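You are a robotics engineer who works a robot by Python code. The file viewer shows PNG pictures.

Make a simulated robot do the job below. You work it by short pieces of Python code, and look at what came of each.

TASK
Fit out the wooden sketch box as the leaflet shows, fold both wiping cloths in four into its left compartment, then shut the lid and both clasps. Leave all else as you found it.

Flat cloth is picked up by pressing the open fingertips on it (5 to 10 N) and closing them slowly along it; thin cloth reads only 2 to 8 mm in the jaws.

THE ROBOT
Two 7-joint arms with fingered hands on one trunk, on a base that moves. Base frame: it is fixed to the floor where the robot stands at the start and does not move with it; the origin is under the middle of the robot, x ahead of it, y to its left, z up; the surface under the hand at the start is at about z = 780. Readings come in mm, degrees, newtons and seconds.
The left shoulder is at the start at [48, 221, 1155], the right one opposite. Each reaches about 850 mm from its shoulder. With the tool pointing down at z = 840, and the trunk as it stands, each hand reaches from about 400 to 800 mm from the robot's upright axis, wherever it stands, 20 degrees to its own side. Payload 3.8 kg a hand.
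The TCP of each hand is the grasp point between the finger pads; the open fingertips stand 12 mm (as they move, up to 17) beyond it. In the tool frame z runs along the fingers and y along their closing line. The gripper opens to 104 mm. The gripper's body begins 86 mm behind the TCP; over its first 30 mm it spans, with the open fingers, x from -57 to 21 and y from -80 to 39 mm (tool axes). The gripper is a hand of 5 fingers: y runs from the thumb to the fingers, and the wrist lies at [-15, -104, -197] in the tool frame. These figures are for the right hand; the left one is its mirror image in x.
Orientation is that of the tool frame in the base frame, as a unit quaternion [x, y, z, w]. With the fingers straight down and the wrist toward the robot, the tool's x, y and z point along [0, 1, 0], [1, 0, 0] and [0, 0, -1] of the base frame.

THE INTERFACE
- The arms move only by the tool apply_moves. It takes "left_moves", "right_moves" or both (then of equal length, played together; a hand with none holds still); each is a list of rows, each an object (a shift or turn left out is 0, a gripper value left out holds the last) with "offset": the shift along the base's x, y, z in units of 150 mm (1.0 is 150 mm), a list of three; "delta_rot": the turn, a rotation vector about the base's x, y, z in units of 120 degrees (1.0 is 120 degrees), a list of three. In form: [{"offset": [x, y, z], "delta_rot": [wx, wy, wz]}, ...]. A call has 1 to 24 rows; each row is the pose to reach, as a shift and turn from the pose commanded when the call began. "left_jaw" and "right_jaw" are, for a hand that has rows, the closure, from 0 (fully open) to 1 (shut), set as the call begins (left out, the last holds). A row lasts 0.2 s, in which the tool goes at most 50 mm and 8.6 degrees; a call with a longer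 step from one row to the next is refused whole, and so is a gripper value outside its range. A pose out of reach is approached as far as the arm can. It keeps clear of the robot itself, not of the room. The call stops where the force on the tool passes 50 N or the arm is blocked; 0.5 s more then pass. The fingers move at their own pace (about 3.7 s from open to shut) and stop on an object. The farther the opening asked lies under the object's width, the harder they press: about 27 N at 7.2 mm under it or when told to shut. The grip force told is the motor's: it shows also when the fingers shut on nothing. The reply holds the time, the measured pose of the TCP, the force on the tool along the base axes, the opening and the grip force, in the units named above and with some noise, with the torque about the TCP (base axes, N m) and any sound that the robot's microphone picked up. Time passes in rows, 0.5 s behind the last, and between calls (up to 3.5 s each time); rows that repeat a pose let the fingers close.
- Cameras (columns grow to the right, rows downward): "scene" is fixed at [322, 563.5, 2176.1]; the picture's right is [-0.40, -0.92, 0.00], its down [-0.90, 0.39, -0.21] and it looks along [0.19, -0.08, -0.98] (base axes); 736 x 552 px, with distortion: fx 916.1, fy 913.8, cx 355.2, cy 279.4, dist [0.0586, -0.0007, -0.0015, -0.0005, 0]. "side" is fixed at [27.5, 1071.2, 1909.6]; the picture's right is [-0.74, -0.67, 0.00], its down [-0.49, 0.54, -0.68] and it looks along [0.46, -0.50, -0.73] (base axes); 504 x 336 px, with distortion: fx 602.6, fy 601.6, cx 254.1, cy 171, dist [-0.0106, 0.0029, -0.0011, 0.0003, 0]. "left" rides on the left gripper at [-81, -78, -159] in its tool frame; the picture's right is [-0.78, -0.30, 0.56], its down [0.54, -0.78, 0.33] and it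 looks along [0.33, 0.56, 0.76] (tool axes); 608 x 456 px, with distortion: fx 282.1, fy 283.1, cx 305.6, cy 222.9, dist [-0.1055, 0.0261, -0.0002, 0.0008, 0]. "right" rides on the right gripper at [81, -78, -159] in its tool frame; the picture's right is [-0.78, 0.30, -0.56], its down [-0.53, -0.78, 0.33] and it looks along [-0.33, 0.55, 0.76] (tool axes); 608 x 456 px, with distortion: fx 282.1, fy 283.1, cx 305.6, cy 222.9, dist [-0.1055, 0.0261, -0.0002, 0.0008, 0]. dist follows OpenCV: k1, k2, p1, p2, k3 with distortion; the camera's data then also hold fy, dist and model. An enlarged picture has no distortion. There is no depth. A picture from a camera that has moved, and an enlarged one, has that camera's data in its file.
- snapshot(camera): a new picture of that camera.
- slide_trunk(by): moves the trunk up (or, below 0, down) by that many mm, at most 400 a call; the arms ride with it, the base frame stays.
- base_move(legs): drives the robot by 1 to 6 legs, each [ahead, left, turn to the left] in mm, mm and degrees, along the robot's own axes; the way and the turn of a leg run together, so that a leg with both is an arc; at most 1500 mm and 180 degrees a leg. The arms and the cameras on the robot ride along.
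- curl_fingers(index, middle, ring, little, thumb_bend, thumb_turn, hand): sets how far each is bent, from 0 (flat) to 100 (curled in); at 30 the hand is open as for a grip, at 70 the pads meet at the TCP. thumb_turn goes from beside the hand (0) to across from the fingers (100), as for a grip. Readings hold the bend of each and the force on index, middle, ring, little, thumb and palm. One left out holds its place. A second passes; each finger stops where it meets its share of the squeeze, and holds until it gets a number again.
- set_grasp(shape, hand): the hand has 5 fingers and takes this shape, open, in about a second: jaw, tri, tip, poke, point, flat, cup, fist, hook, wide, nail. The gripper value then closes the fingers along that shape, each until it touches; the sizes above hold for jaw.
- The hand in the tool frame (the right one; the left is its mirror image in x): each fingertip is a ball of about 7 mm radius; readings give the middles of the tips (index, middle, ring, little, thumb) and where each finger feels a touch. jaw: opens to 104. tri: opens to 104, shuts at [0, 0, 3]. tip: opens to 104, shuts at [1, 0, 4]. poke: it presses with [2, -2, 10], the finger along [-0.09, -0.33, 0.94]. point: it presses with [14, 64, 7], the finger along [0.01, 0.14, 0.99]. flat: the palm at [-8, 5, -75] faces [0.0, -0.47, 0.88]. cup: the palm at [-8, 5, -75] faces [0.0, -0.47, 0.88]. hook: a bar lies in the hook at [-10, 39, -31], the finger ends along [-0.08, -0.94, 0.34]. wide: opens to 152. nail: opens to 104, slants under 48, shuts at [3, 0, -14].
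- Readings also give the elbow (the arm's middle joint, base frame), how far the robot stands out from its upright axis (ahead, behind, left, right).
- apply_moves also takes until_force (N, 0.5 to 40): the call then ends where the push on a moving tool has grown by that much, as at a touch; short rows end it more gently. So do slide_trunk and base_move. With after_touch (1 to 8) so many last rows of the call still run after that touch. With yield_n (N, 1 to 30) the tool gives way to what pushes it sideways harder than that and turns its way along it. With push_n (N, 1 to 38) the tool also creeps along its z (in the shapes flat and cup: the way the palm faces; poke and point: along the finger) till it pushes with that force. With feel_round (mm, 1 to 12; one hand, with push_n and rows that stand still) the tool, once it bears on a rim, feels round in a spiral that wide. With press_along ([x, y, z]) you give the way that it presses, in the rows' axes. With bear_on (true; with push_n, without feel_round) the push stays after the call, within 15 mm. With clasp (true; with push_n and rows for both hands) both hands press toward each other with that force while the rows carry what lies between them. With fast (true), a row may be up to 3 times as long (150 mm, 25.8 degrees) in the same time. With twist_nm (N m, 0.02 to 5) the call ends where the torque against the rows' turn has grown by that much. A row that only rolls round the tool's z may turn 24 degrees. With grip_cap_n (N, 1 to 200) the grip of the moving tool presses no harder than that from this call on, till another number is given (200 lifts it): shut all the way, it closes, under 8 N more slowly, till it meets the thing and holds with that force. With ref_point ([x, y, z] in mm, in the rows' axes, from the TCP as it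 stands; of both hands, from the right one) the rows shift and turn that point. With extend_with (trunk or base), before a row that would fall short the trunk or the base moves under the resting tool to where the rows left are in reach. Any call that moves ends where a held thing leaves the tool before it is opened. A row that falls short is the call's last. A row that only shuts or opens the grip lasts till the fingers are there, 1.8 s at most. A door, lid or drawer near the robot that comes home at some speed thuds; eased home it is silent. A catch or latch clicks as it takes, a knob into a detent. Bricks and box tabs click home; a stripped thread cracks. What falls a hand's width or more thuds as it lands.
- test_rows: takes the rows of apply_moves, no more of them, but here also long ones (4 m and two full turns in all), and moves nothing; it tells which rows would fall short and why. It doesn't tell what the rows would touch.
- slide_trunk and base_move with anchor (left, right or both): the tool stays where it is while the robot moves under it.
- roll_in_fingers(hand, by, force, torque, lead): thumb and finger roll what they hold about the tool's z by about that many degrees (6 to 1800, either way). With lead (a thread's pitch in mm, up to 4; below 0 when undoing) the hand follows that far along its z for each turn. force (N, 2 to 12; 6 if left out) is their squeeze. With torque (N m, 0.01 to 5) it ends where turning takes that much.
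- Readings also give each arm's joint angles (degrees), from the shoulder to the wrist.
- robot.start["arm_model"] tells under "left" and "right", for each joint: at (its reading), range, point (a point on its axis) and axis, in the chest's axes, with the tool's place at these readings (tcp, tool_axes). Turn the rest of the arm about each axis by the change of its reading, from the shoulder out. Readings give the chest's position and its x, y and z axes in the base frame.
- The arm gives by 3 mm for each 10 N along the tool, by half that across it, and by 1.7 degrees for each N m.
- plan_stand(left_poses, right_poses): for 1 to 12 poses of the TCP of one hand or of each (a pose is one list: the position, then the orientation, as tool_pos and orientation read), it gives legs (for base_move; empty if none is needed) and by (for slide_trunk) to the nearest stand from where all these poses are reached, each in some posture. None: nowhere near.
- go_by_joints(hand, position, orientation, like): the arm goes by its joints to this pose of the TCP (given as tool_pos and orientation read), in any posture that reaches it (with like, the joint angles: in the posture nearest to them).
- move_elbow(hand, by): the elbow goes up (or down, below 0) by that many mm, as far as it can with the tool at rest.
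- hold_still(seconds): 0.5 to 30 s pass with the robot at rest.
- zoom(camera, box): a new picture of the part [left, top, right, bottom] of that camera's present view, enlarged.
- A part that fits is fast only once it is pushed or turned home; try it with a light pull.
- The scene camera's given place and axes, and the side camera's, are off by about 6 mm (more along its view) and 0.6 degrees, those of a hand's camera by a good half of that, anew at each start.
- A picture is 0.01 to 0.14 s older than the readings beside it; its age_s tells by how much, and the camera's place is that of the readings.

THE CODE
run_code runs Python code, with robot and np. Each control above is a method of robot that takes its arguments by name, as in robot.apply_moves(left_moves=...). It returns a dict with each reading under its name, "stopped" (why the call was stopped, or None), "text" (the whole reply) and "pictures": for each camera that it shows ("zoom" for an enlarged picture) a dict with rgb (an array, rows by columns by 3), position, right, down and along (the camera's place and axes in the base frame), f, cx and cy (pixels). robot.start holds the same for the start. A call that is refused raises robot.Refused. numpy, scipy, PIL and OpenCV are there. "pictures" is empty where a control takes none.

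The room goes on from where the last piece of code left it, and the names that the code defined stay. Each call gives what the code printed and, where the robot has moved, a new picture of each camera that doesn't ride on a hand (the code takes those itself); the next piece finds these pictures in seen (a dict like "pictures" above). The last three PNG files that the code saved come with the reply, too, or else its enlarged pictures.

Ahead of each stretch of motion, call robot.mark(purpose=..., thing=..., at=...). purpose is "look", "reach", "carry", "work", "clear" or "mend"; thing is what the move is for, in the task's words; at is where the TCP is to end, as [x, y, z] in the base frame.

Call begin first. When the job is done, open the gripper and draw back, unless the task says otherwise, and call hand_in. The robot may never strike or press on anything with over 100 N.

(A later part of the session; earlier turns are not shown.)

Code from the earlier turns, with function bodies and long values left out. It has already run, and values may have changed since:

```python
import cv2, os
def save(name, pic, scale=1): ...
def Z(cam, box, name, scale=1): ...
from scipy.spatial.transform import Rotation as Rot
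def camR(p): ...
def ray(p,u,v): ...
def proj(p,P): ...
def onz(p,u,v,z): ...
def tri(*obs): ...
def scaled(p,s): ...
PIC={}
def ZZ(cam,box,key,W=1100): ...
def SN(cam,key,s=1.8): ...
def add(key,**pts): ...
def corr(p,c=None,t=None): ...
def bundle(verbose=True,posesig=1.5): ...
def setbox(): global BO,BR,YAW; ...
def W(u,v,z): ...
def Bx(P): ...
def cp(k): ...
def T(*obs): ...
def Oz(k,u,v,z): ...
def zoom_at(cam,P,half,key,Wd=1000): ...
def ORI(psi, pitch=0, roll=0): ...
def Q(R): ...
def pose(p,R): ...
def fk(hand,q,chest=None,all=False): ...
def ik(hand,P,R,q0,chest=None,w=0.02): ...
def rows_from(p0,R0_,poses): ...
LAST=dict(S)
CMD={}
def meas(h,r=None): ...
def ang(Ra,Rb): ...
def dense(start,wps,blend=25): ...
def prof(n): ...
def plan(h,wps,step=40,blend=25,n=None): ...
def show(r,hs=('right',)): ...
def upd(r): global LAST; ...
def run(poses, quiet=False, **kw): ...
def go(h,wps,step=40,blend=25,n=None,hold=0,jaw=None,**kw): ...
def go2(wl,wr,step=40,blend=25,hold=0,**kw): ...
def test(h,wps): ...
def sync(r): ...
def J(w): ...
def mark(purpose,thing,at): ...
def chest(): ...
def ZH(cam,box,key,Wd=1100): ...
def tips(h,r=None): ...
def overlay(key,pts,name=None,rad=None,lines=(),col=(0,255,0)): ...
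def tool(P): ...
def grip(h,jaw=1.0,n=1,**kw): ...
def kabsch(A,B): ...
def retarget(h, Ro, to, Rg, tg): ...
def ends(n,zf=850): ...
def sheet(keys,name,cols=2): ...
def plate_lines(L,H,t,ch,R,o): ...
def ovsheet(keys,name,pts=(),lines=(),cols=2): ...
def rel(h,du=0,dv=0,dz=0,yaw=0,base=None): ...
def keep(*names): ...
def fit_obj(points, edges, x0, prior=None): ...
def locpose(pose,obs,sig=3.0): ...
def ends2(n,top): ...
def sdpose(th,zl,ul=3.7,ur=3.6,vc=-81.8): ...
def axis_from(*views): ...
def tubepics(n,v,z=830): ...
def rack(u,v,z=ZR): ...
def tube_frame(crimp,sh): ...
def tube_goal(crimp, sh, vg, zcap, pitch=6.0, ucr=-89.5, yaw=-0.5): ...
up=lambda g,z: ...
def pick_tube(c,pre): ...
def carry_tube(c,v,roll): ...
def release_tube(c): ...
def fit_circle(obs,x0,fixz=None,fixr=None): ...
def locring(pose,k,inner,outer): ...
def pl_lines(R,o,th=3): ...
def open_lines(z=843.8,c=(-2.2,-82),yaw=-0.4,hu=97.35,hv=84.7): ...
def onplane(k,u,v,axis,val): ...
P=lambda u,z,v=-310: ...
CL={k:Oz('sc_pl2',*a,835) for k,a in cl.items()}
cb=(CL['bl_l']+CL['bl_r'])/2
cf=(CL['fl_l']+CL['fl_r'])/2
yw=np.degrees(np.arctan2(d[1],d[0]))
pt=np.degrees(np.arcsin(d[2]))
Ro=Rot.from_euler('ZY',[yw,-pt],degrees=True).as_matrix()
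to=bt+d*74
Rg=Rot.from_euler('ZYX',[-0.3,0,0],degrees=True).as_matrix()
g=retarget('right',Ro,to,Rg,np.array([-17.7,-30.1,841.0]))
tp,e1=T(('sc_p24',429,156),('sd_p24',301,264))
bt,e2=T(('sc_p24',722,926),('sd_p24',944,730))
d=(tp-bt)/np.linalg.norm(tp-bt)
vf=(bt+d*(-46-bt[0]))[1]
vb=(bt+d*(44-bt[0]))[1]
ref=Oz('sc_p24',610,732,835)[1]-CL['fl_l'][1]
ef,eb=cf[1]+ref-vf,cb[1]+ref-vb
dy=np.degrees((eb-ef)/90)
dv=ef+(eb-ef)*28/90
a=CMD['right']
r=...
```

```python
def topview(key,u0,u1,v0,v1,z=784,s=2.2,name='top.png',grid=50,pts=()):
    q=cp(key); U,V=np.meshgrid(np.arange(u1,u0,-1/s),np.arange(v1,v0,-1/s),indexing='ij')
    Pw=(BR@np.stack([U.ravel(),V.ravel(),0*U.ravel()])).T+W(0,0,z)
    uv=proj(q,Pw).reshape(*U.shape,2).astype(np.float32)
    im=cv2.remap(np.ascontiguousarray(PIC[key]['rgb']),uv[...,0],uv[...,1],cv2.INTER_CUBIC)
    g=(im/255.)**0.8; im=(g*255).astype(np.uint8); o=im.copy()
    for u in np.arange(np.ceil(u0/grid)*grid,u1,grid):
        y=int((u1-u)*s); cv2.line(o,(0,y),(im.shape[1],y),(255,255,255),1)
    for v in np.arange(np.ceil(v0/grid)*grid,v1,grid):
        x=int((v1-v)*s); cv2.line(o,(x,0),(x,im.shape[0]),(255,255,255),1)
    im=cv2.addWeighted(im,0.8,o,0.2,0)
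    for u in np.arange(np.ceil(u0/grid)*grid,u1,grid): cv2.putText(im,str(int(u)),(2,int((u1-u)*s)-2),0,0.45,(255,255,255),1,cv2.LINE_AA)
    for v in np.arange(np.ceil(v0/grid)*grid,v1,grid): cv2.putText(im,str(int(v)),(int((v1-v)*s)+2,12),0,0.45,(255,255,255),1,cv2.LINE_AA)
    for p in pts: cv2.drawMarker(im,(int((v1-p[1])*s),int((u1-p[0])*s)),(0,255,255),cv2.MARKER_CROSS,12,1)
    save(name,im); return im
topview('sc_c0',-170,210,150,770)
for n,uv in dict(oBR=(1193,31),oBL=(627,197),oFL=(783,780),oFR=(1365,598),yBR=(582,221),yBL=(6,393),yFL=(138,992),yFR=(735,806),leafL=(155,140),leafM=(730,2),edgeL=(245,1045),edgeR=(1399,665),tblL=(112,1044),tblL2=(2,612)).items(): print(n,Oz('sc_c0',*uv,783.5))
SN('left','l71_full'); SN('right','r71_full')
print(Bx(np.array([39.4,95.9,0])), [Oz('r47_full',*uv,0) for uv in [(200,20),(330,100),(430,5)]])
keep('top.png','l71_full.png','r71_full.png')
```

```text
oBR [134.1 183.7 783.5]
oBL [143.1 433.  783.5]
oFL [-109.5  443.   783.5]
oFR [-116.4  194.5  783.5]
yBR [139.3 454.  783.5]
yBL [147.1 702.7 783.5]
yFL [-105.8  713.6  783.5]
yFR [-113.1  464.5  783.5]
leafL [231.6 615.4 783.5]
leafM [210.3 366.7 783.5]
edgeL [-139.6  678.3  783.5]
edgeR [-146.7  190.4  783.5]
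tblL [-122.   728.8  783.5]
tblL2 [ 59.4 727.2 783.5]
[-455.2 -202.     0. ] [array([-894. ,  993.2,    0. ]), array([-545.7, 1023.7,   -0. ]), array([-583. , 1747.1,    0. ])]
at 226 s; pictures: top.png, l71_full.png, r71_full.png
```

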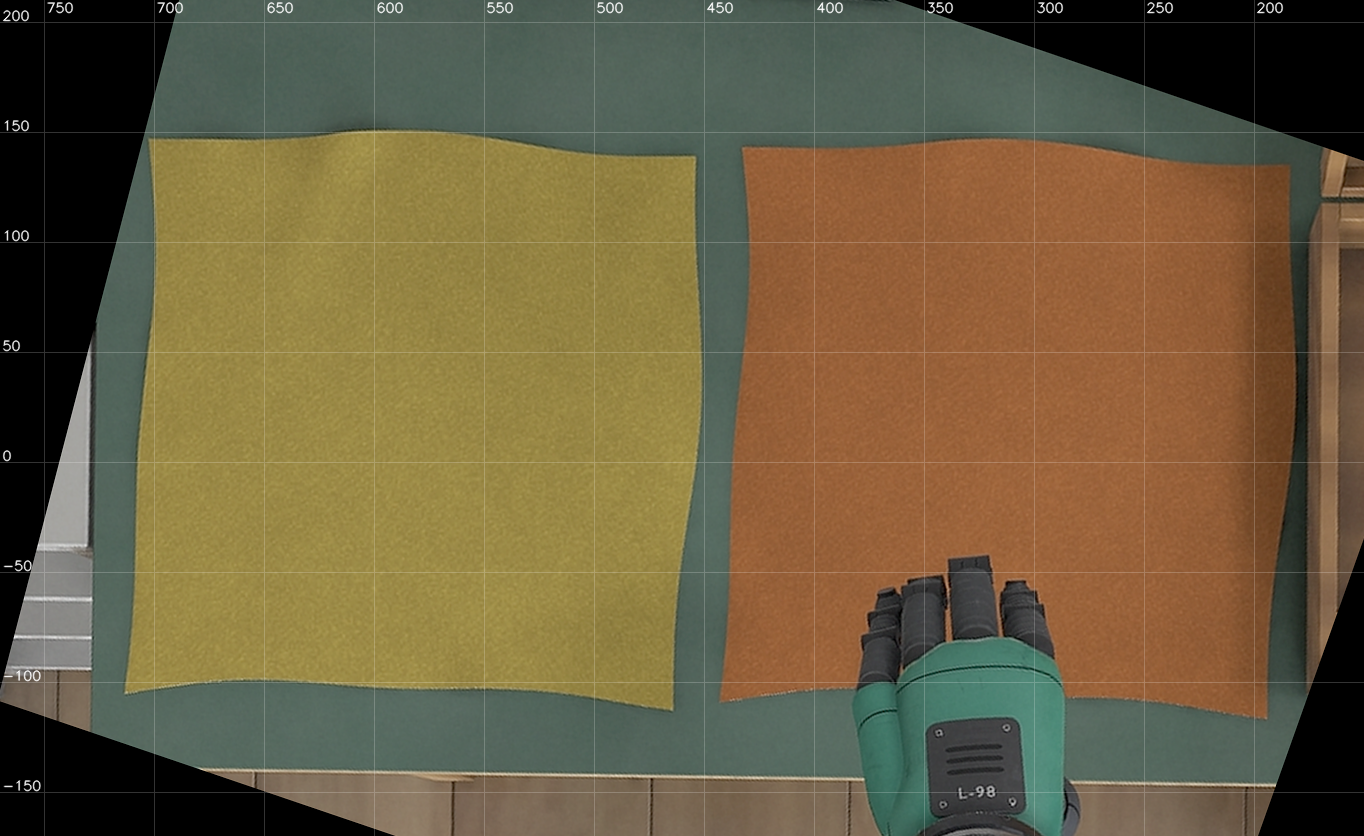

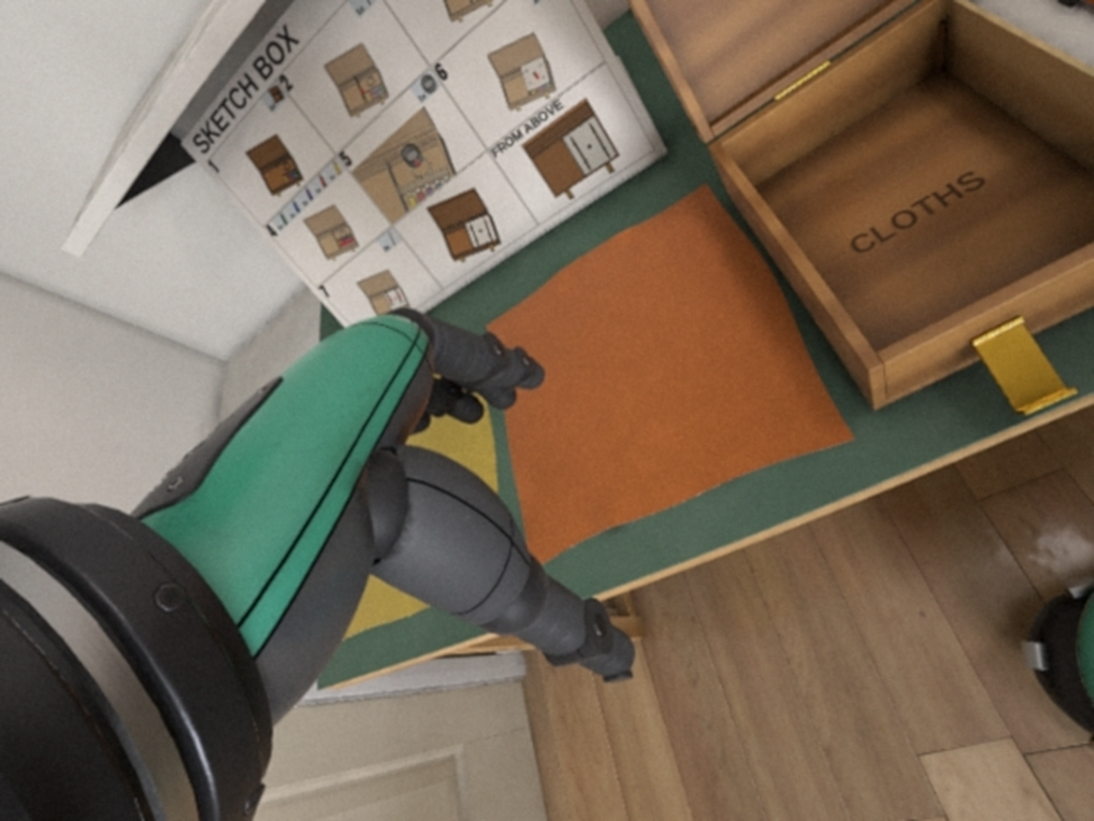

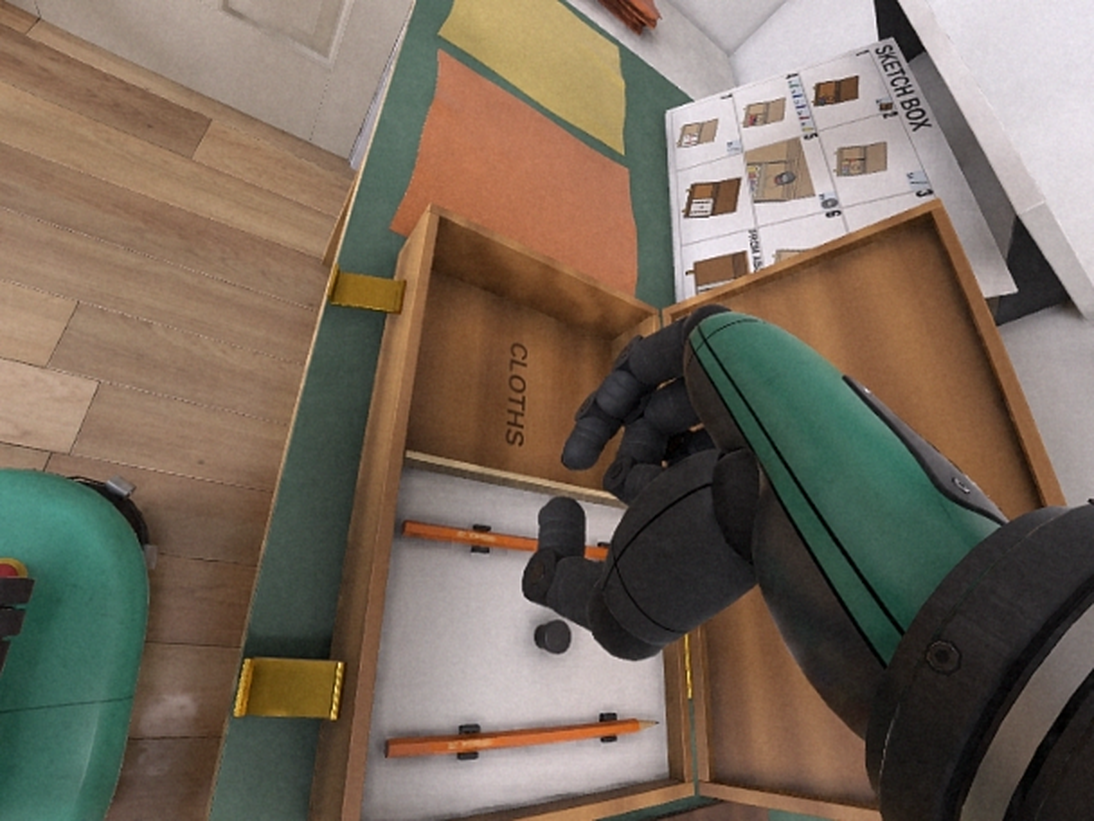

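```python
print('wall',[Oz('r71_full',*uv,0).round() for uv in [(100,0),(220,80),(350,162)]],[Oz('l71_full',*uv,0).round() for uv in [(527,682),(547,819)]])
print('table leg',Oz('l71_full',640,635,0),Oz('r71_full',325,260,0))
sc=SN('scene','sc_f',1.0); sd=SN('side','sd_f',1.0)
print('shelf corner R',T(('sc_f',319,101),('sd_f',190,104)))
print('leaflet top L / R', T(('l71_full',182,143),('r71_full',893,38)))
print(LAST['left_elbow'],Bx(np.array(LAST['left_elbow'])),Bx(np.array(LAST['right_elbow'])),LAST['stands out'])
print(robot.start['arm_model']['left'])
keep()
```

```text
wall [array([-732., 1205.,    0.]), array([-455., 1133.,    0.]), array([-104., 1052.,    0.])] [array([-122., 1049.,    0.]), array([-413., 1070.,    0.])]
table leg [-99.6 719.9   0. ] [-98.1 714.9   0. ]
shelf corner R (array([ 255. ,  193.7, 1076.3]), [1.1, 1.1])
leaflet top L / R (array([ 389.3,  607.6, 1047.3]), [1.3, 1.3])
[33.0, 532.0, 962.8] [-497.3  232.1  962.8] [-140.2 -437.  1005. ] [460.0, 360.0, 540.0, 350.0]
{'at': [-13.25, 42.28, 53.33, 124.92, 63.13, -92.48, -6.33], 'range': [[-66.0, 170.0], [-23.0, 147.0], [-147.0, 147.0], [2.0, 144.0], [-164.0, 164.0], [-115.0, 115.0], [-172.0, 172.0]], 'point': [[39.7, 151.9, 0.2], [39.7, 221.0, 0.3], [24.9, 279.9, -62.8], [11.1, 435.0, -198.5], [89.7, 472.0, -132.7], [240.3, 494.6, 30.3], [279.0, 494.9, -8.7]], 'axis': [[0.0, -1.0, -0.0001], [0.9734, 0.0, -0.2291], [0.1695, -0.6729, 0.7201], [0.6888, -0.4417, -0.5749], [-0.675, -0.1013, -0.7309], [0.0753, -0.9948, 0.0684], [-0.7041, -0.0045, 0.71]], 'slides': [False, False, False, False, False, False, False], 'tcp': [370.4, 480.9, -151.2], 'tool_axes': [[0.003, 1.0, 0.0093], [0.9908, -0.0042, 0.135], [0.135, 0.0088, -0.9908]]}
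at 226 s; pictures: none, as the robot has not moved
```

```python
def chest_at(u,v,hd=-4.7,dz=0):
    c,Rc=chest(); b=np.array(LAST['robot x, y, heading']); Rz=Rot.from_euler('z',hd-b[2],degrees=True).as_matrix()
    return W(u,v,0)+Rz@(c-np.array([b[0],b[1],0]))+np.array([0,0,dz]),Rz@Rc
np.set_printoptions(suppress=True,precision=1,linewidth=170)
for st in [(-530,400),(-530,480)]:
    ch=chest_at(*st); print('stand',st)
    for h,lst in [('right',[(-85,486,793,20),(15,484,900,20),(115,480,800,20),(80,480,793,90),(80,680,800,90),(80,610,793,90),(-40,87,800,0),(20,87,920,0),(-85,217,793,35)]),('left',[(-80,692,793,-20),(20,688,900,-20),(120,684,800,-20),(80,680,793,-90),(80,480,793,-90),(-85,420,793,-20),(-40,87,800,0)])]:
        q=np.array(LAST[h+'_joint angles'])
        for u,v,z,ps in lst:
            q,e=ik(h,W(u,v,z),ORI(ps),q,ch); el=Bx(fk(h,q,ch,True)[2][3]); print(h,(u,v,z,ps),q.round(),round(e,1),'elbow',el.round())
```

```text
stand (-530, 400)
right (-85, 486, 793, 20) [ 47.  15. -69. 103.  14. -80.  53.] 0.0 elbow [-290.  130.  942.]
right (15, 484, 900, 20) [ 62.   9. -59.  90.  27. -83.  41.] 0.0 elbow [-236.  162. 1000.]
right (115, 480, 800, 20) [ 65.  -2. -59.  51.  29. -57.  29.] 0.0 elbow [-229.  218. 1014.]
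right (80, 480, 793, 90) [ 76. -15. -32.  11.  62. -68. -80.] 6.4 elbow [-215.  271. 1079.]
right (80, 680, 800, 90) [ 79. -23. -90.  20. 109. -41. -61.] 70.3 elbow [-238.  322. 1077.]
right (80, 610, 793, 90) [ 79. -23. -86.  11. 111. -50. -70.] 43.1 elbow [-237.  322. 1080.]
right (-40, 87, 800, 0) [ 80.  20. -89.   2. 113. -74. -29.] 165.2 elbow [-212.  106. 1071.]
right (20, 87, 920, 0) [ 95.  17. -97.   2. 109. -82. -20.] 140.7 elbow [-195.  123. 1143.]
right (-85, 217, 793, 35) [ 76.  10. -87.   2. 124. -84. -59.] 179.3 elbow [-211.  158. 1050.]
left (-80, 692, 793, -20) [ -1.  29.   8. 118.  40. -74. -12.] 0.0 elbow [-489.  768.  902.]
left (20, 688, 900, -20) [ 30.  29.  -0. 104.  40. -88.  -9.] 0.0 elbow [-357.  764.  933.]
left (120, 684, 800, -20) [ 43.  21.  -8.  69.  35. -68. -21.] 0.0 elbow [-299.  722.  951.]
left (80, 680, 793, -90) [  73.   16.   -5.   15.   47.  -91. -107.] 0.3 elbow [-214.  700. 1069.]
left (80, 480, 793, -90) [ 60.  -0.  -9.  40.  44. -88. -83.] 0.0 elbow [-232.  616. 1005.]
left (-85, 420, 793, -20) [  1. -19. -17. 116. -14. -78. -12.] 0.0 elbow [-486.  518.  883.]
left (-40, 87, 800, 0) [ 71. -23. -90.  53.  26. -68.  86.] 47.3 elbow [-253.  482. 1041.]
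stand (-530, 480)
right (-85, 486, 793, 20) [ 42.  29. -63. 114.  17. -76.  49.] 0.0 elbow [-319.  142.  945.]
right (15, 484, 900, 20) [ 58.  22. -54. 100.  32. -82.  37.] 0.0 elbow [-254.  176.  994.]
right (115, 480, 800, 20) [ 61.  11. -56.  65.  32. -59.  25.] 0.0 elbow [-239.  230.  996.]
right (80, 480, 793, 90) [ 68.  -0. -38.  32.  68. -76. -76.] 0.1 elbow [-218.  281. 1033.]
right (80, 680, 800, 90) [ 78. -23. -61.  11.  86. -54. -70.] 38.3 elbow [-235.  399. 1083.]
right (80, 610, 793, 90) [ 77. -17. -58.  11.  86. -60. -76.] 18.4 elbow [-223.  372. 1080.]
right (-40, 87, 800, 0) [ 77.  31. -56.   2.  92. -74. -43.] 142.7 elbow [-230.  132. 1081.]
right (20, 87, 920, 0) [ 94.  27. -67.   2.  87. -81. -31.] 121.4 elbow [-210.  152. 1153.]
right (-85, 217, 793, 35) [ 73.  22. -57.   2. 104. -88. -71.] 165.4 elbow [-220.  176. 1056.]
left (-80, 692, 793, -20) [  2.  22.  -3. 122.  27. -77.  -5.] 0.0 elbow [-477.  812.  885.]
left (20, 688, 900, -20) [ 32.  20.  -7. 107.  29. -91.  -4.] 0.0 elbow [-342.  798.  918.]
left (120, 684, 800, -20) [ 42.  13. -12.  73.  27. -69. -13.] 0.0 elbow [-296.  765.  940.]
left (80, 680, 793, -90) [ 62.  11.  -9.  37.  51. -93. -93.] 0.0 elbow [-232.  755. 1014.]
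left (80, 480, 793, -90) [ 65.  -7. -15.  31.  45. -81. -80.] 0.0 elbow [-224.  658. 1027.]
left (-85, 420, 793, -20) [  6. -19. -29. 107. -20. -77.   2.] 0.0 elbow [-463.  596.  885.]
left (-40, 87, 800, 0) [ 69. -23. -90.  54.  22. -60.  89.] 102.9 elbow [-257.  562. 1034.]
at 226 s; pictures: none, as the robot has not moved
```

```python
def ikbest(h,P,R,ch):
    sg=1 if h=='right' else -1
    seeds=[LAST[h+'_joint angles']]+[[40,35,-50*sg,115,15*sg,-80,60*sg],[60,15,-58*sg,85,72*sg,-68,-28*sg],[10,30,0,115,-40*sg,-75,10*sg],[50,10,10*sg,70,-40*sg,-80,80*sg]]
    rs=[ik(h,P,R,np.array(s,float),ch) for s in seeds]; return min(rs,key=lambda x:round(x[1],0))
for st in [(-480,400,-4.7,0),(-480,420,-4.7,-40)]:
    ch=chest_at(*st); print('stand',st)
    for h,lst in [('right',[(-85,486,793,20),(15,484,900,20),(115,480,800,20),(80,480,793,90),(80,560,793,90),(80,680,800,90),(-40,87,800,0),(20,87,920,0),(-85,217,793,35)]),('left',[(-80,692,793,-20),(20,688,900,-20),(120,684,800,-20),(80,680,793,-90),(80,480,793,-90),(80,300,793,-90),(-85,420,793,-20)])]:
        for u,v,z,ps in lst:
            q,e=ikbest(h,W(u,v,z),ORI(ps),ch); el=Bx(fk(h,q,ch,True)[2][3]); print(h,(u,v,z,ps),q.round(),round(e,1),'elbow',el.round())
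```

```text
stand (-480, 400, -4.7, 0)
right (-85, 486, 793, 20) [ 44.  17. -72. 112.   9. -84.  57.] 0.0 elbow [-256.  122.  931.]
right (15, 484, 900, 20) [ 60.  12. -62. 101.  27. -87.  48.] 0.0 elbow [-192.  143.  993.]
right (115, 480, 800, 20) [ 61.   6. -65.  70.  27. -64.  39.] 0.0 elbow [-189.  177.  994.]
right (80, 480, 793, 90) [ 63.   1. -53.  50.  73. -70. -59.] 0.0 elbow [-181.  197. 1007.]
right (80, 560, 793, 90) [ 70. -16. -50.  25.  70. -64. -64.] 0.1 elbow [-180.  284. 1049.]
right (80, 680, 800, 90) [ 79. -23. -90.  24. 106. -44. -56.] 42.8 elbow [-189.  322. 1075.]
right (-40, 87, 800, 0) [ -6.  33.   7. 123.  28. -72.  13.] 0.0 elbow [-459.   16.  915.]
right (20, 87, 920, 0) [ 57.  80. -54. 119.  58. -61.  43.] 0.0 elbow [-364. -102. 1122.]
right (-85, 217, 793, 35) [ 43.  76. -66. 129.  44. -42.  29.] 0.0 elbow [-366.  -96. 1085.]
left (-80, 692, 793, -20) [-13.  30.  13. 127.  41. -71. -11.] 0.0 elbow [-491.  775.  913.]
left (20, 688, 900, -20) [ 20.  32.   4. 115.  43. -89.  -6.] 0.0 elbow [-350.  781.  924.]
left (120, 684, 800, -20) [ 32.  19.  -0.  84.  31. -74. -21.] 0.0 elbow [-292.  717.  917.]
left (80, 680, 793, -90) [  49.   19.   -1.   55.   53. -103.  -93.] 0.0 elbow [-227.  719.  971.]
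left (80, 480, 793, -90) [ 46.   3. -12.  65.  47. -94. -75.] 0.0 elbow [-228.  633.  948.]
left (80, 300, 793, -90) [ 55. -17. -14.  45.  33. -81. -69.] 0.0 elbow [-210.  529.  991.]
left (-85, 420, 793, -20) [  2.   5. -32. 125.  -6. -81.  12.] 0.0 elbow [-434.  634.  864.]
stand (-480, 420, -4.7, -40)
right (-85, 486, 793, 20) [ 46.  20. -69. 118.  14. -89.  56.] 0.0 elbow [-248.  127.  902.]
right (15, 484, 900, 20) [ 63.  15. -59. 105.  31. -92.  47.] 0.0 elbow [-185.  151.  968.]
right (115, 480, 800, 20) [ 63.  10. -62.  77.  30. -69.  37.] 0.0 elbow [-185.  176.  963.]
right (80, 480, 793, 90) [ 64.   6. -52.  58.  74. -74. -55.] 0.0 elbow [-178.  191.  972.]
right (80, 560, 793, 90) [ 69.  -8. -53.  42.  71. -70. -56.] 0.0 elbow [-173.  263.  997.]
right (80, 680, 800, 90) [ 84. -23. -89.  22. 110. -51. -56.] 27.1 elbow [-183.  342. 1056.]
right (-40, 87, 800, 0) [ -2.  31.  14. 126.  31. -81.   7.] 0.0 elbow [-446.   46.  868.]
right (20, 87, 920, 0) [ 24.  49.   1. 118.  46. -90.  20.] 0.0 elbow [-349.  -21.  944.]
right (-85, 217, 793, 35) [ -4.  46.  -3. 133.  48. -71.  -3.] 0.0 elbow [-443.   -7.  910.]
left (-80, 692, 793, -20) [ -9.  33.  12. 132.  41. -77.  -4.] 0.0 elbow [-476.  806.  877.]
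left (20, 688, 900, -20) [ 26.  32.   2. 118.  43. -95.  -2.] 0.0 elbow [-324.  797.  893.]
left (120, 684, 800, -20) [ 34.  19.  -2.  89.  31. -80. -16.] 0.0 elbow [-282.  736.  883.]
left (80, 680, 793, -90) [  50.   19.   -3.   62.   55. -106.  -86.] 0.0 elbow [-226.  738.  932.]
left (80, 480, 793, -90) [ 48.   2. -13.  69.  47. -97. -69.] 0.0 elbow [-220.  647.  916.]
left (80, 300, 793, -90) [ 58. -19. -15.  47.  33. -84. -65.] 0.0 elbow [-204.  539.  965.]
left (-85, 420, 793, -20) [  9.   4. -36. 127.  -6. -90.  15.] 0.0 elbow [-402.  646.  825.]
at 226 s; pictures: none, as the robot has not moved
```

```python
def drive_to(u,v,hd=-4.7):
    b=np.array(LAST['robot x, y, heading']); d=W(u,v,0)[:2]-b[:2]; th=np.radians(b[2]); turn=hd-b[2]
    # a leg with a turn is an arc: chord lies along the mean heading
    m=th+np.radians(turn)/2; k=1/np.sinc(turn/360)
    leg=[k*(d[0]*np.cos(m)+d[1]*np.sin(m)),k*(-d[0]*np.sin(m)+d[1]*np.cos(m)),turn]; print('leg',np.round(leg,1))
    r=robot.base_move(legs=[[float(x) for x in leg]]); sync(r); b=np.array(r['robot x, y, heading']); print('base',Bx(np.array([b[0],b[1],0])),b[2],r['stopped']); show(r,('left','right')); return r
mark('reach','wiping cloth',W(-85,486,793))
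r=drive_to(-490,400)
keep()
```

```text
leg [-10.6 603.   -4.6]
base [-488.6  395.1    0. ] -4.2 None
left box [-142.4  877.9  961.4] err [0. 0. 0.] [0. 0. 0.] F [-0.1  0.2  0.1] T [-0.05, -0.01, -0.01] w 103.7 g 0.0 ff [0.0, 0.0, 0.0, 0.1, 0.0, 0.0] q [-13.4, 42.1, 53.0, 124.8, 62.9, -92.2, -6.5]
right box [-97.5 533.8 935.1] err [0. 0. 0.] [0. 0. 0.] F [ 0.2  0.  -0.4] T [0.02, 0.03, 0.01] w 13.3 g 0.1 ff [0.1, 0.1, 0.0, 0.1, 0.0, 0.0] q [63.4, 12.9, -63.1, 108.8, 51.7, -79.2, 14.4]
t 230.5 stopped None []
at 230 s; pictures: scene, side
```

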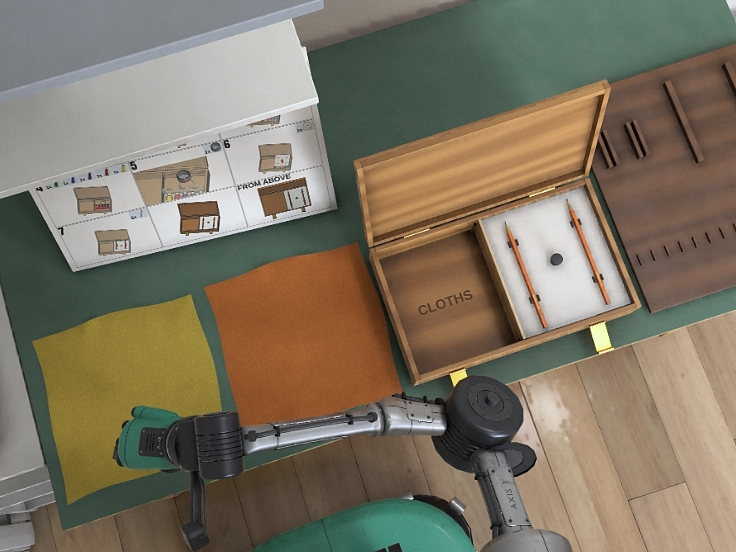

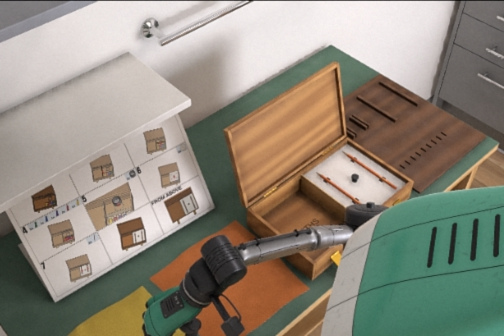

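```python
for h in('right','left'):
    r=robot.set_grasp(shape='tri',hand=h); upd(r)
gR=(W(-80.5,485,812),ORI(20)); gL=(W(-74.5,693,812),ORI(-20))
r=go2([up(gL,55),gL],[up(gR,55),gR],left_jaw=J(38),right_jaw=J(38),grip_cap_n=200)
for h in('left','right'): print(h,r[h+'_fingertips'],[Bx(p) for p in tips(h)[[0,1,4]]])
zoom_at('scene',W(-40,590,790),120,'sc_c1',1300); SN('left','l72_full'); SN('right','r72_full')
keep('sc_c1.png','l72_full.png','r72_full.png')
```

```text
left box [-75.  693.9 811.4] err [-0.5  0.9 -0.6] [-0.2 -0.1  0. ] F [-0.1  0.3  0.1] T [-0.05, 0.0, -0.01] w 38.2 g 0.1 ff [0.1, 0.0, 0.0, 0.1, 0.0, 0.1] q [-8.9, 40.4, 10.0, 124.6, 46.9, -69.0, -5.0]
right box [-80.3 485.5 812. ] err [0.3 0.5 0. ] [ 0.   0.  -0.1] F [ 0.2  0.1 -0.1] T [-0.02, 0.03, 0.01] w 37.4 g 0.0 ff [0.0, 0.0, 0.1, 0.0, 0.0, 0.1] q [49.2, 16.3, -72.5, 110.1, 14.1, -85.3, 58.6]
t 234.8 stopped None []
left [[-9.9, 26.4, 4.1], [7.8, 25.3, 3.9], [24.6, -7.0, -55.2], [35.6, -8.5, -62.0], [0.0, -27.0, 2.7]] [array([-53.6, 675.5, 807.4]), array([-48.6, 692.6, 807.6]), array([-100.4,  703.1,  808.6])]
right [[8.8, 25.7, 4.0], [-8.7, 26.1, 3.9], [-25.5, -7.6, -54.8], [-37.3, -8.3, -62.0], [0.0, -27.1, 3.6]] [array([-59.1, 502.6, 808. ]), array([-52.8, 486.2, 808.1]), array([-105.8,  476.3,  808.4])]
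at 235 s; pictures: scene, side, sc_c1.png, l72_full.png, r72_full.png
```

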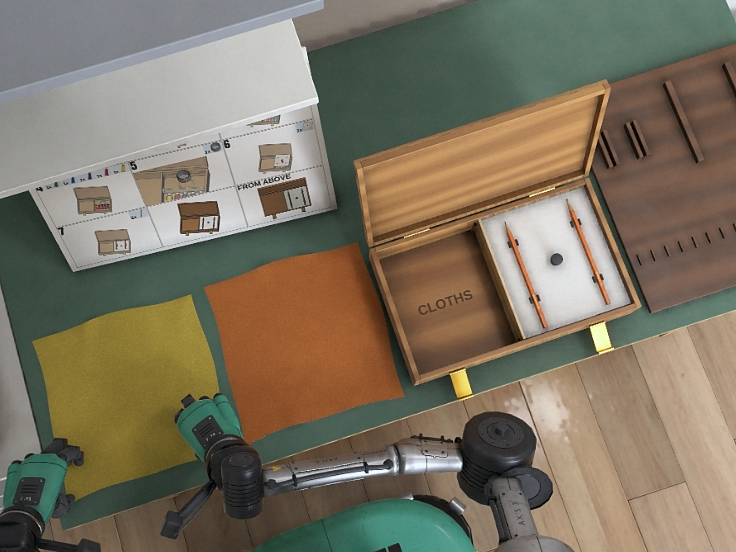

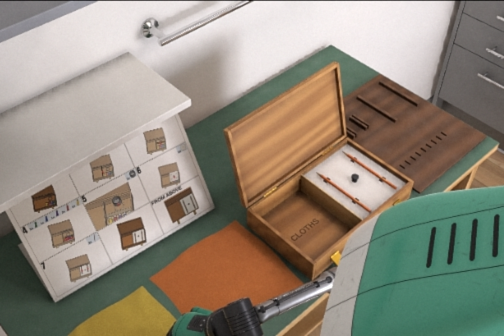

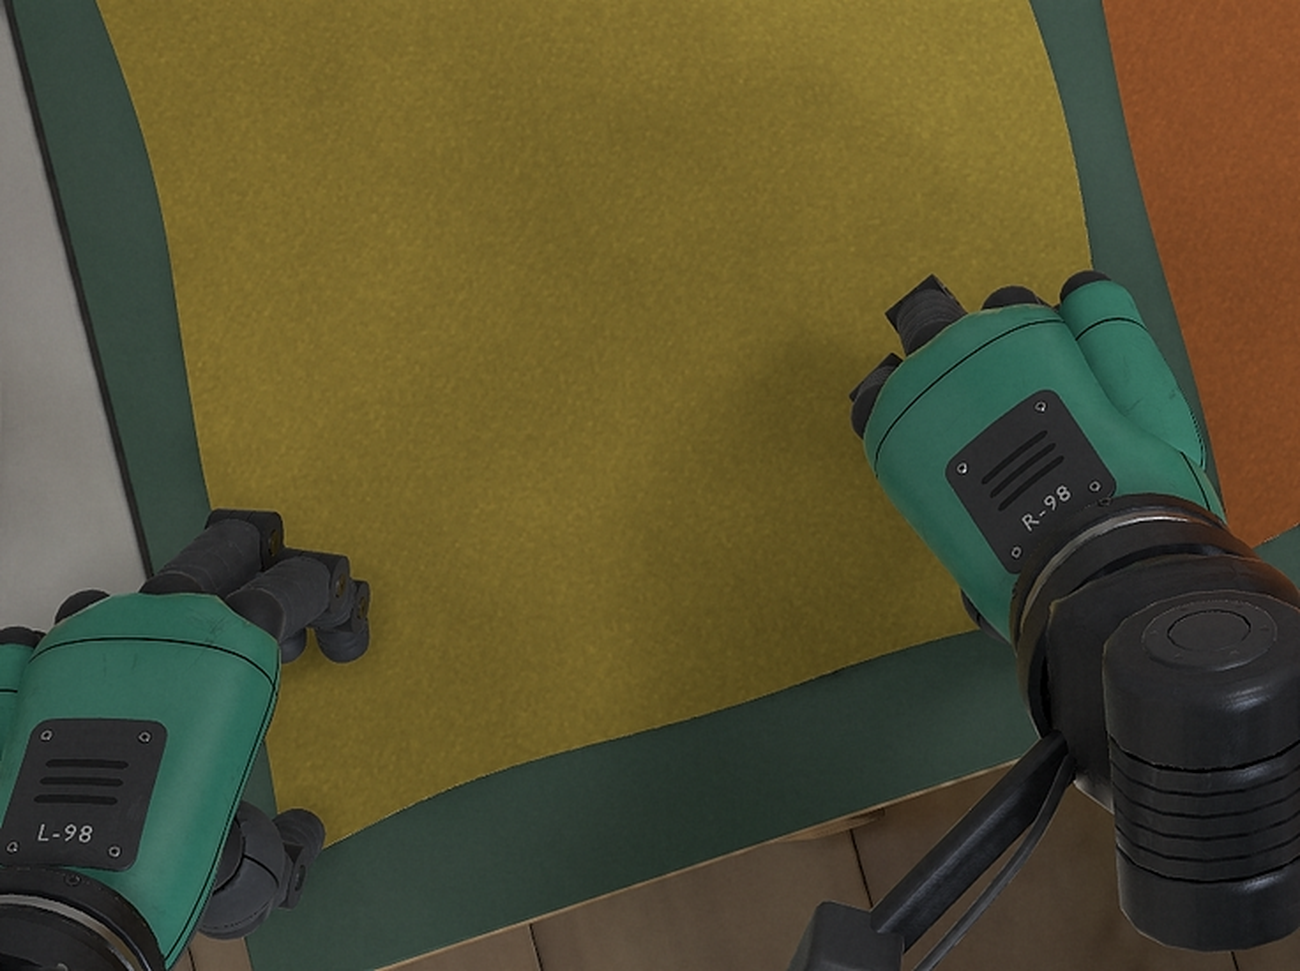

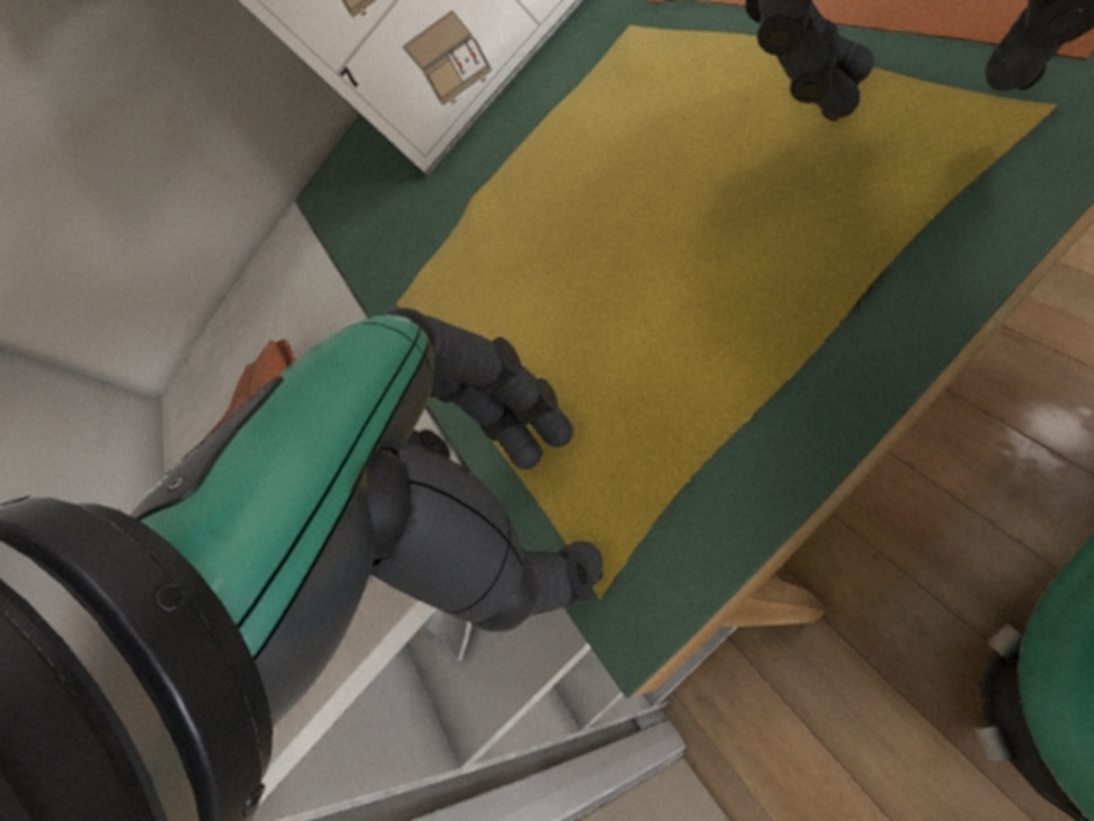

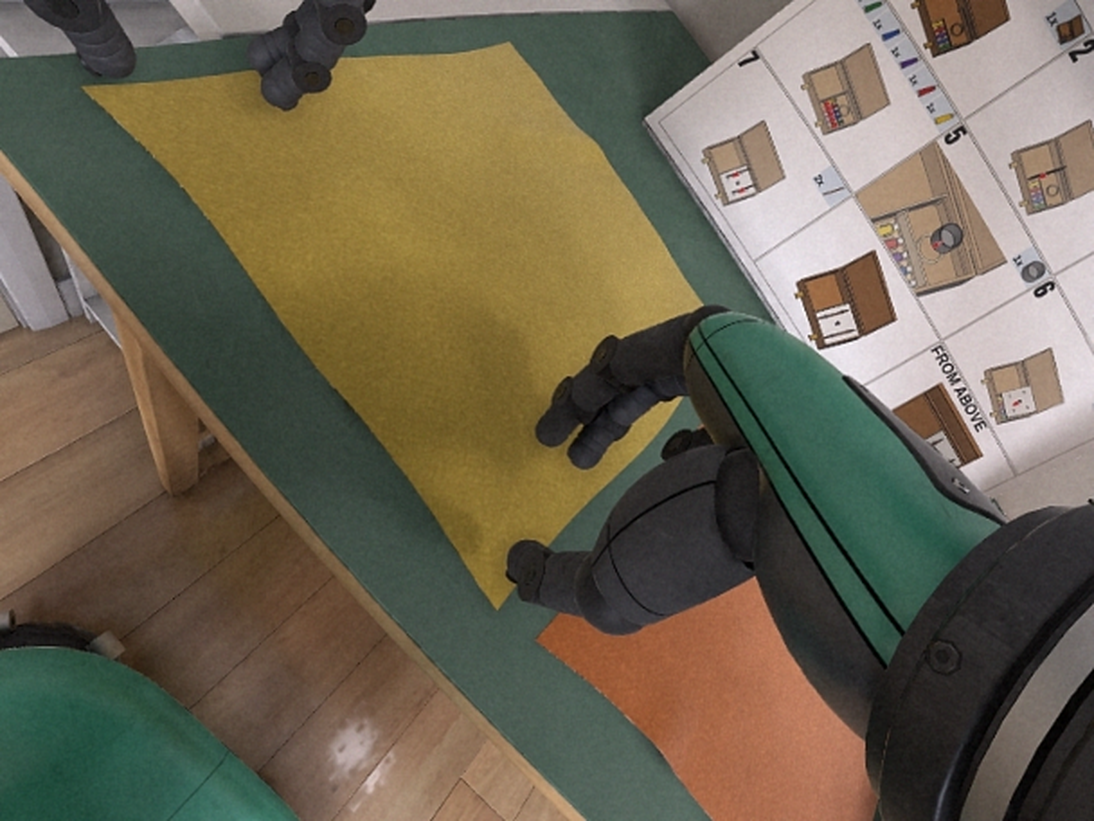

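```python
print('R cam: FR',Oz('r72_full',497,609,783),'FL',Oz('r72_full',82,87,783),'BL',Oz('r72_full',510,42,783),'oFL',Oz('r72_full',536,640,783))
print('L cam: FL',Oz('l72_full',601,599,783),'FR',Oz('l72_full',1057,105,783),'BR',Oz('l72_full',629,25,783),'BL',Oz('l72_full',396,303,783))
print('scene: FR [-113.1 464.5] FL [-105.8 713.6] BL [147.1 702.7] BR [139.3 454] oFL [-109.5 443]')
print('left index tip by scene',Oz('sc_c1',343,640,809),'thumb',Oz('sc_c1',300,833,810))
print('left tips tri',T(('sc_c1',343,640),('r72_full',281,89),('l72_full',556,428)),T(('sc_c1',300,833),('r72_full',112,55)))
print('right tips tri',T(('l72_full',838,99),('r72_full',553,429)),T(('l72_full',1010,67),('r72_full',528,562)))
```

```text
R cam: FR [-113.9  462.1  783. ] FL [-105.6  712.4  783. ] BL [149.5 701.  783. ] oFL [-110.8  440.6  783. ]
L cam: FL [-106.7  713.2  783. ] FR [-113.5  466.3  783. ] BR [136.6 457.2 783. ] BL [147.2 703.4 783. ]
scene: FR [-113.1 464.5] FL [-105.8 713.6] BL [147.1 702.7] BR [139.3 454] oFL [-109.5 443]
left index tip by scene [-54.  675.5 809. ] thumb [-99.6 699.5 810. ]
left tips tri (array([-53.3, 674.9, 807.8]), [1.1, 0.9, 0.2]) (array([-99.5, 700.8, 806.4]), [0.3, 0.3])
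right tips tri (array([-50.9, 498.9, 802.4]), [0.3, 0.3]) (array([-98.5, 470.3, 799.9]), [0.3, 0.3])
at 235 s; pictures: none, as the robot has not moved
```

```python
def both(f,n=None,**kw):
    return run({h:f(h) for h in('left','right')},**kw)
gR=(W(-80,483.5,797),ORI(20)); gL=(W(-73.5,693,797),ORI(-20)); G={'left':gL,'right':gR}
r=both(lambda h:[up(G[h],8),up(G[h],2),G[h]])
r=both(lambda h:[G[h]]*5,push_n=6)
for h in('left','right'): print(h,r[h+'_fingertips'],r.get(h+'_touch'))
r=both(lambda h:[CMD[h]]*6,push_n=6,left_jaw=1.0,right_jaw=1.0,grip_cap_n=7.5)
for h in('left','right'): print(h,r[h+'_fingertips'],r.get(h+'_touch'))
zoom_at('scene',W(-40,590,790),120,'sc_c2',1300); ZH('left',[220,180,440,380],'l73_z',900); ZH('right',[170,180,390,380],'r73_z',900)
keep('sc_c2.png','l73_z.png','r73_z.png')
```

```text
left box [-73.4 693.7 796.6] err [ 0.1  0.7 -0.4] [-0.2 -0.1  0. ] F [0.1 0.4 0.1] T [-0.05, 0.02, -0.02] w 38.2 g 0.0 ff [0.0, 0.0, 0.0, 0.1, 0.0, 0.1] q [-9.1, 39.7, 8.7, 122.8, 45.8, -66.9, -5.9]
right box [-80.5 484.2 796.5] err [-0.4  0.8 -0.5] [ 0.   0.  -0.1] F [ 0.1  0.2 -0.2] T [-0.03, 0.0, 0.0] w 37.4 g 0.0 ff [0.1, 0.0, 0.0, 0.0, 0.0, 0.1] q [48.1, 16.8, -73.2, 108.9, 12.9, -83.2, 58.8]
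t 235.8 stopped None []
left box [-73.4 693.2 794.4] err [0. 0. 0.] [0. 0. 0.] F [ 0.1 -0.4  6.4] T [0.02, -0.05, -0.03] w 38.6 g 0.1 ff [0.0, 0.0, 0.0, 0.0, 0.0, 0.1] q [-9.1, 39.6, 8.2, 122.5, 45.2, -66.5, -6.0]
right box [-79.8 484.9 793. ] err [0. 0. 0.] [0. 0. 0.] F [-0.2 -0.8  6.8] T [-0.06, 0.05, -0.02] w 38.2 g 0.0 ff [0.0, 0.0, 0.1, 0.0, 0.1, 0.0] q [47.8, 16.7, -73.3, 108.2, 12.5, -82.4, 58.8]
t 237.5 stopped None []
left [[-9.9, 26.4, 4.1], [9.5, 24.5, 3.6], [24.6, -7.0, -55.2], [35.6, -8.5, -62.0], [0.0, -27.0, 2.7]] None
right [[8.8, 25.7, 4.0], [-8.7, 26.1, 3.9], [-25.5, -7.6, -54.8], [-37.3, -8.3, -62.0], [0.0, -27.1, 3.6]] None
left box [-73.2 692.4 794.6] err [0. 0. 0.] [0. 0. 0.] F [ 1.  -2.   6.4] T [-0.07, 0.02, 0.01] w 0.0 g 7.9 ff [0.0, 0.0, 0.1, 0.1, 0.1, 0.1] q [-9.0, 39.6, 8.2, 122.6, 45.3, -66.6, -5.8]
right box [-80.4 485.6 793.7] err [0. 0. 0.] [0. 0. 0.] F [0.  1.9 5.8] T [0.01, 0.06, -0.01] w 0.0 g 7.4 ff [0.0, 0.1, 0.0, 0.0, 0.0, 0.1] q [47.7, 16.7, -73.3, 108.4, 12.5, -82.4, 58.9]
t 241.0 stopped None []
left [[-8.6, 4.9, 3.4], [8.3, 4.1, 4.3], [25.5, -6.2, -65.7], [37.3, -5.6, -70.5], [-1.5, -6.8, 3.6]] None
right [[9.1, 2.6, 3.1], [-9.1, 1.6, 4.3], [-25.2, -6.6, -65.1], [-37.0, -5.8, -71.1], [0.0, -10.5, 3.8]] None
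at 241 s; pictures: scene, side, sc_c2.png, l73_z.png, r73_z.png
```

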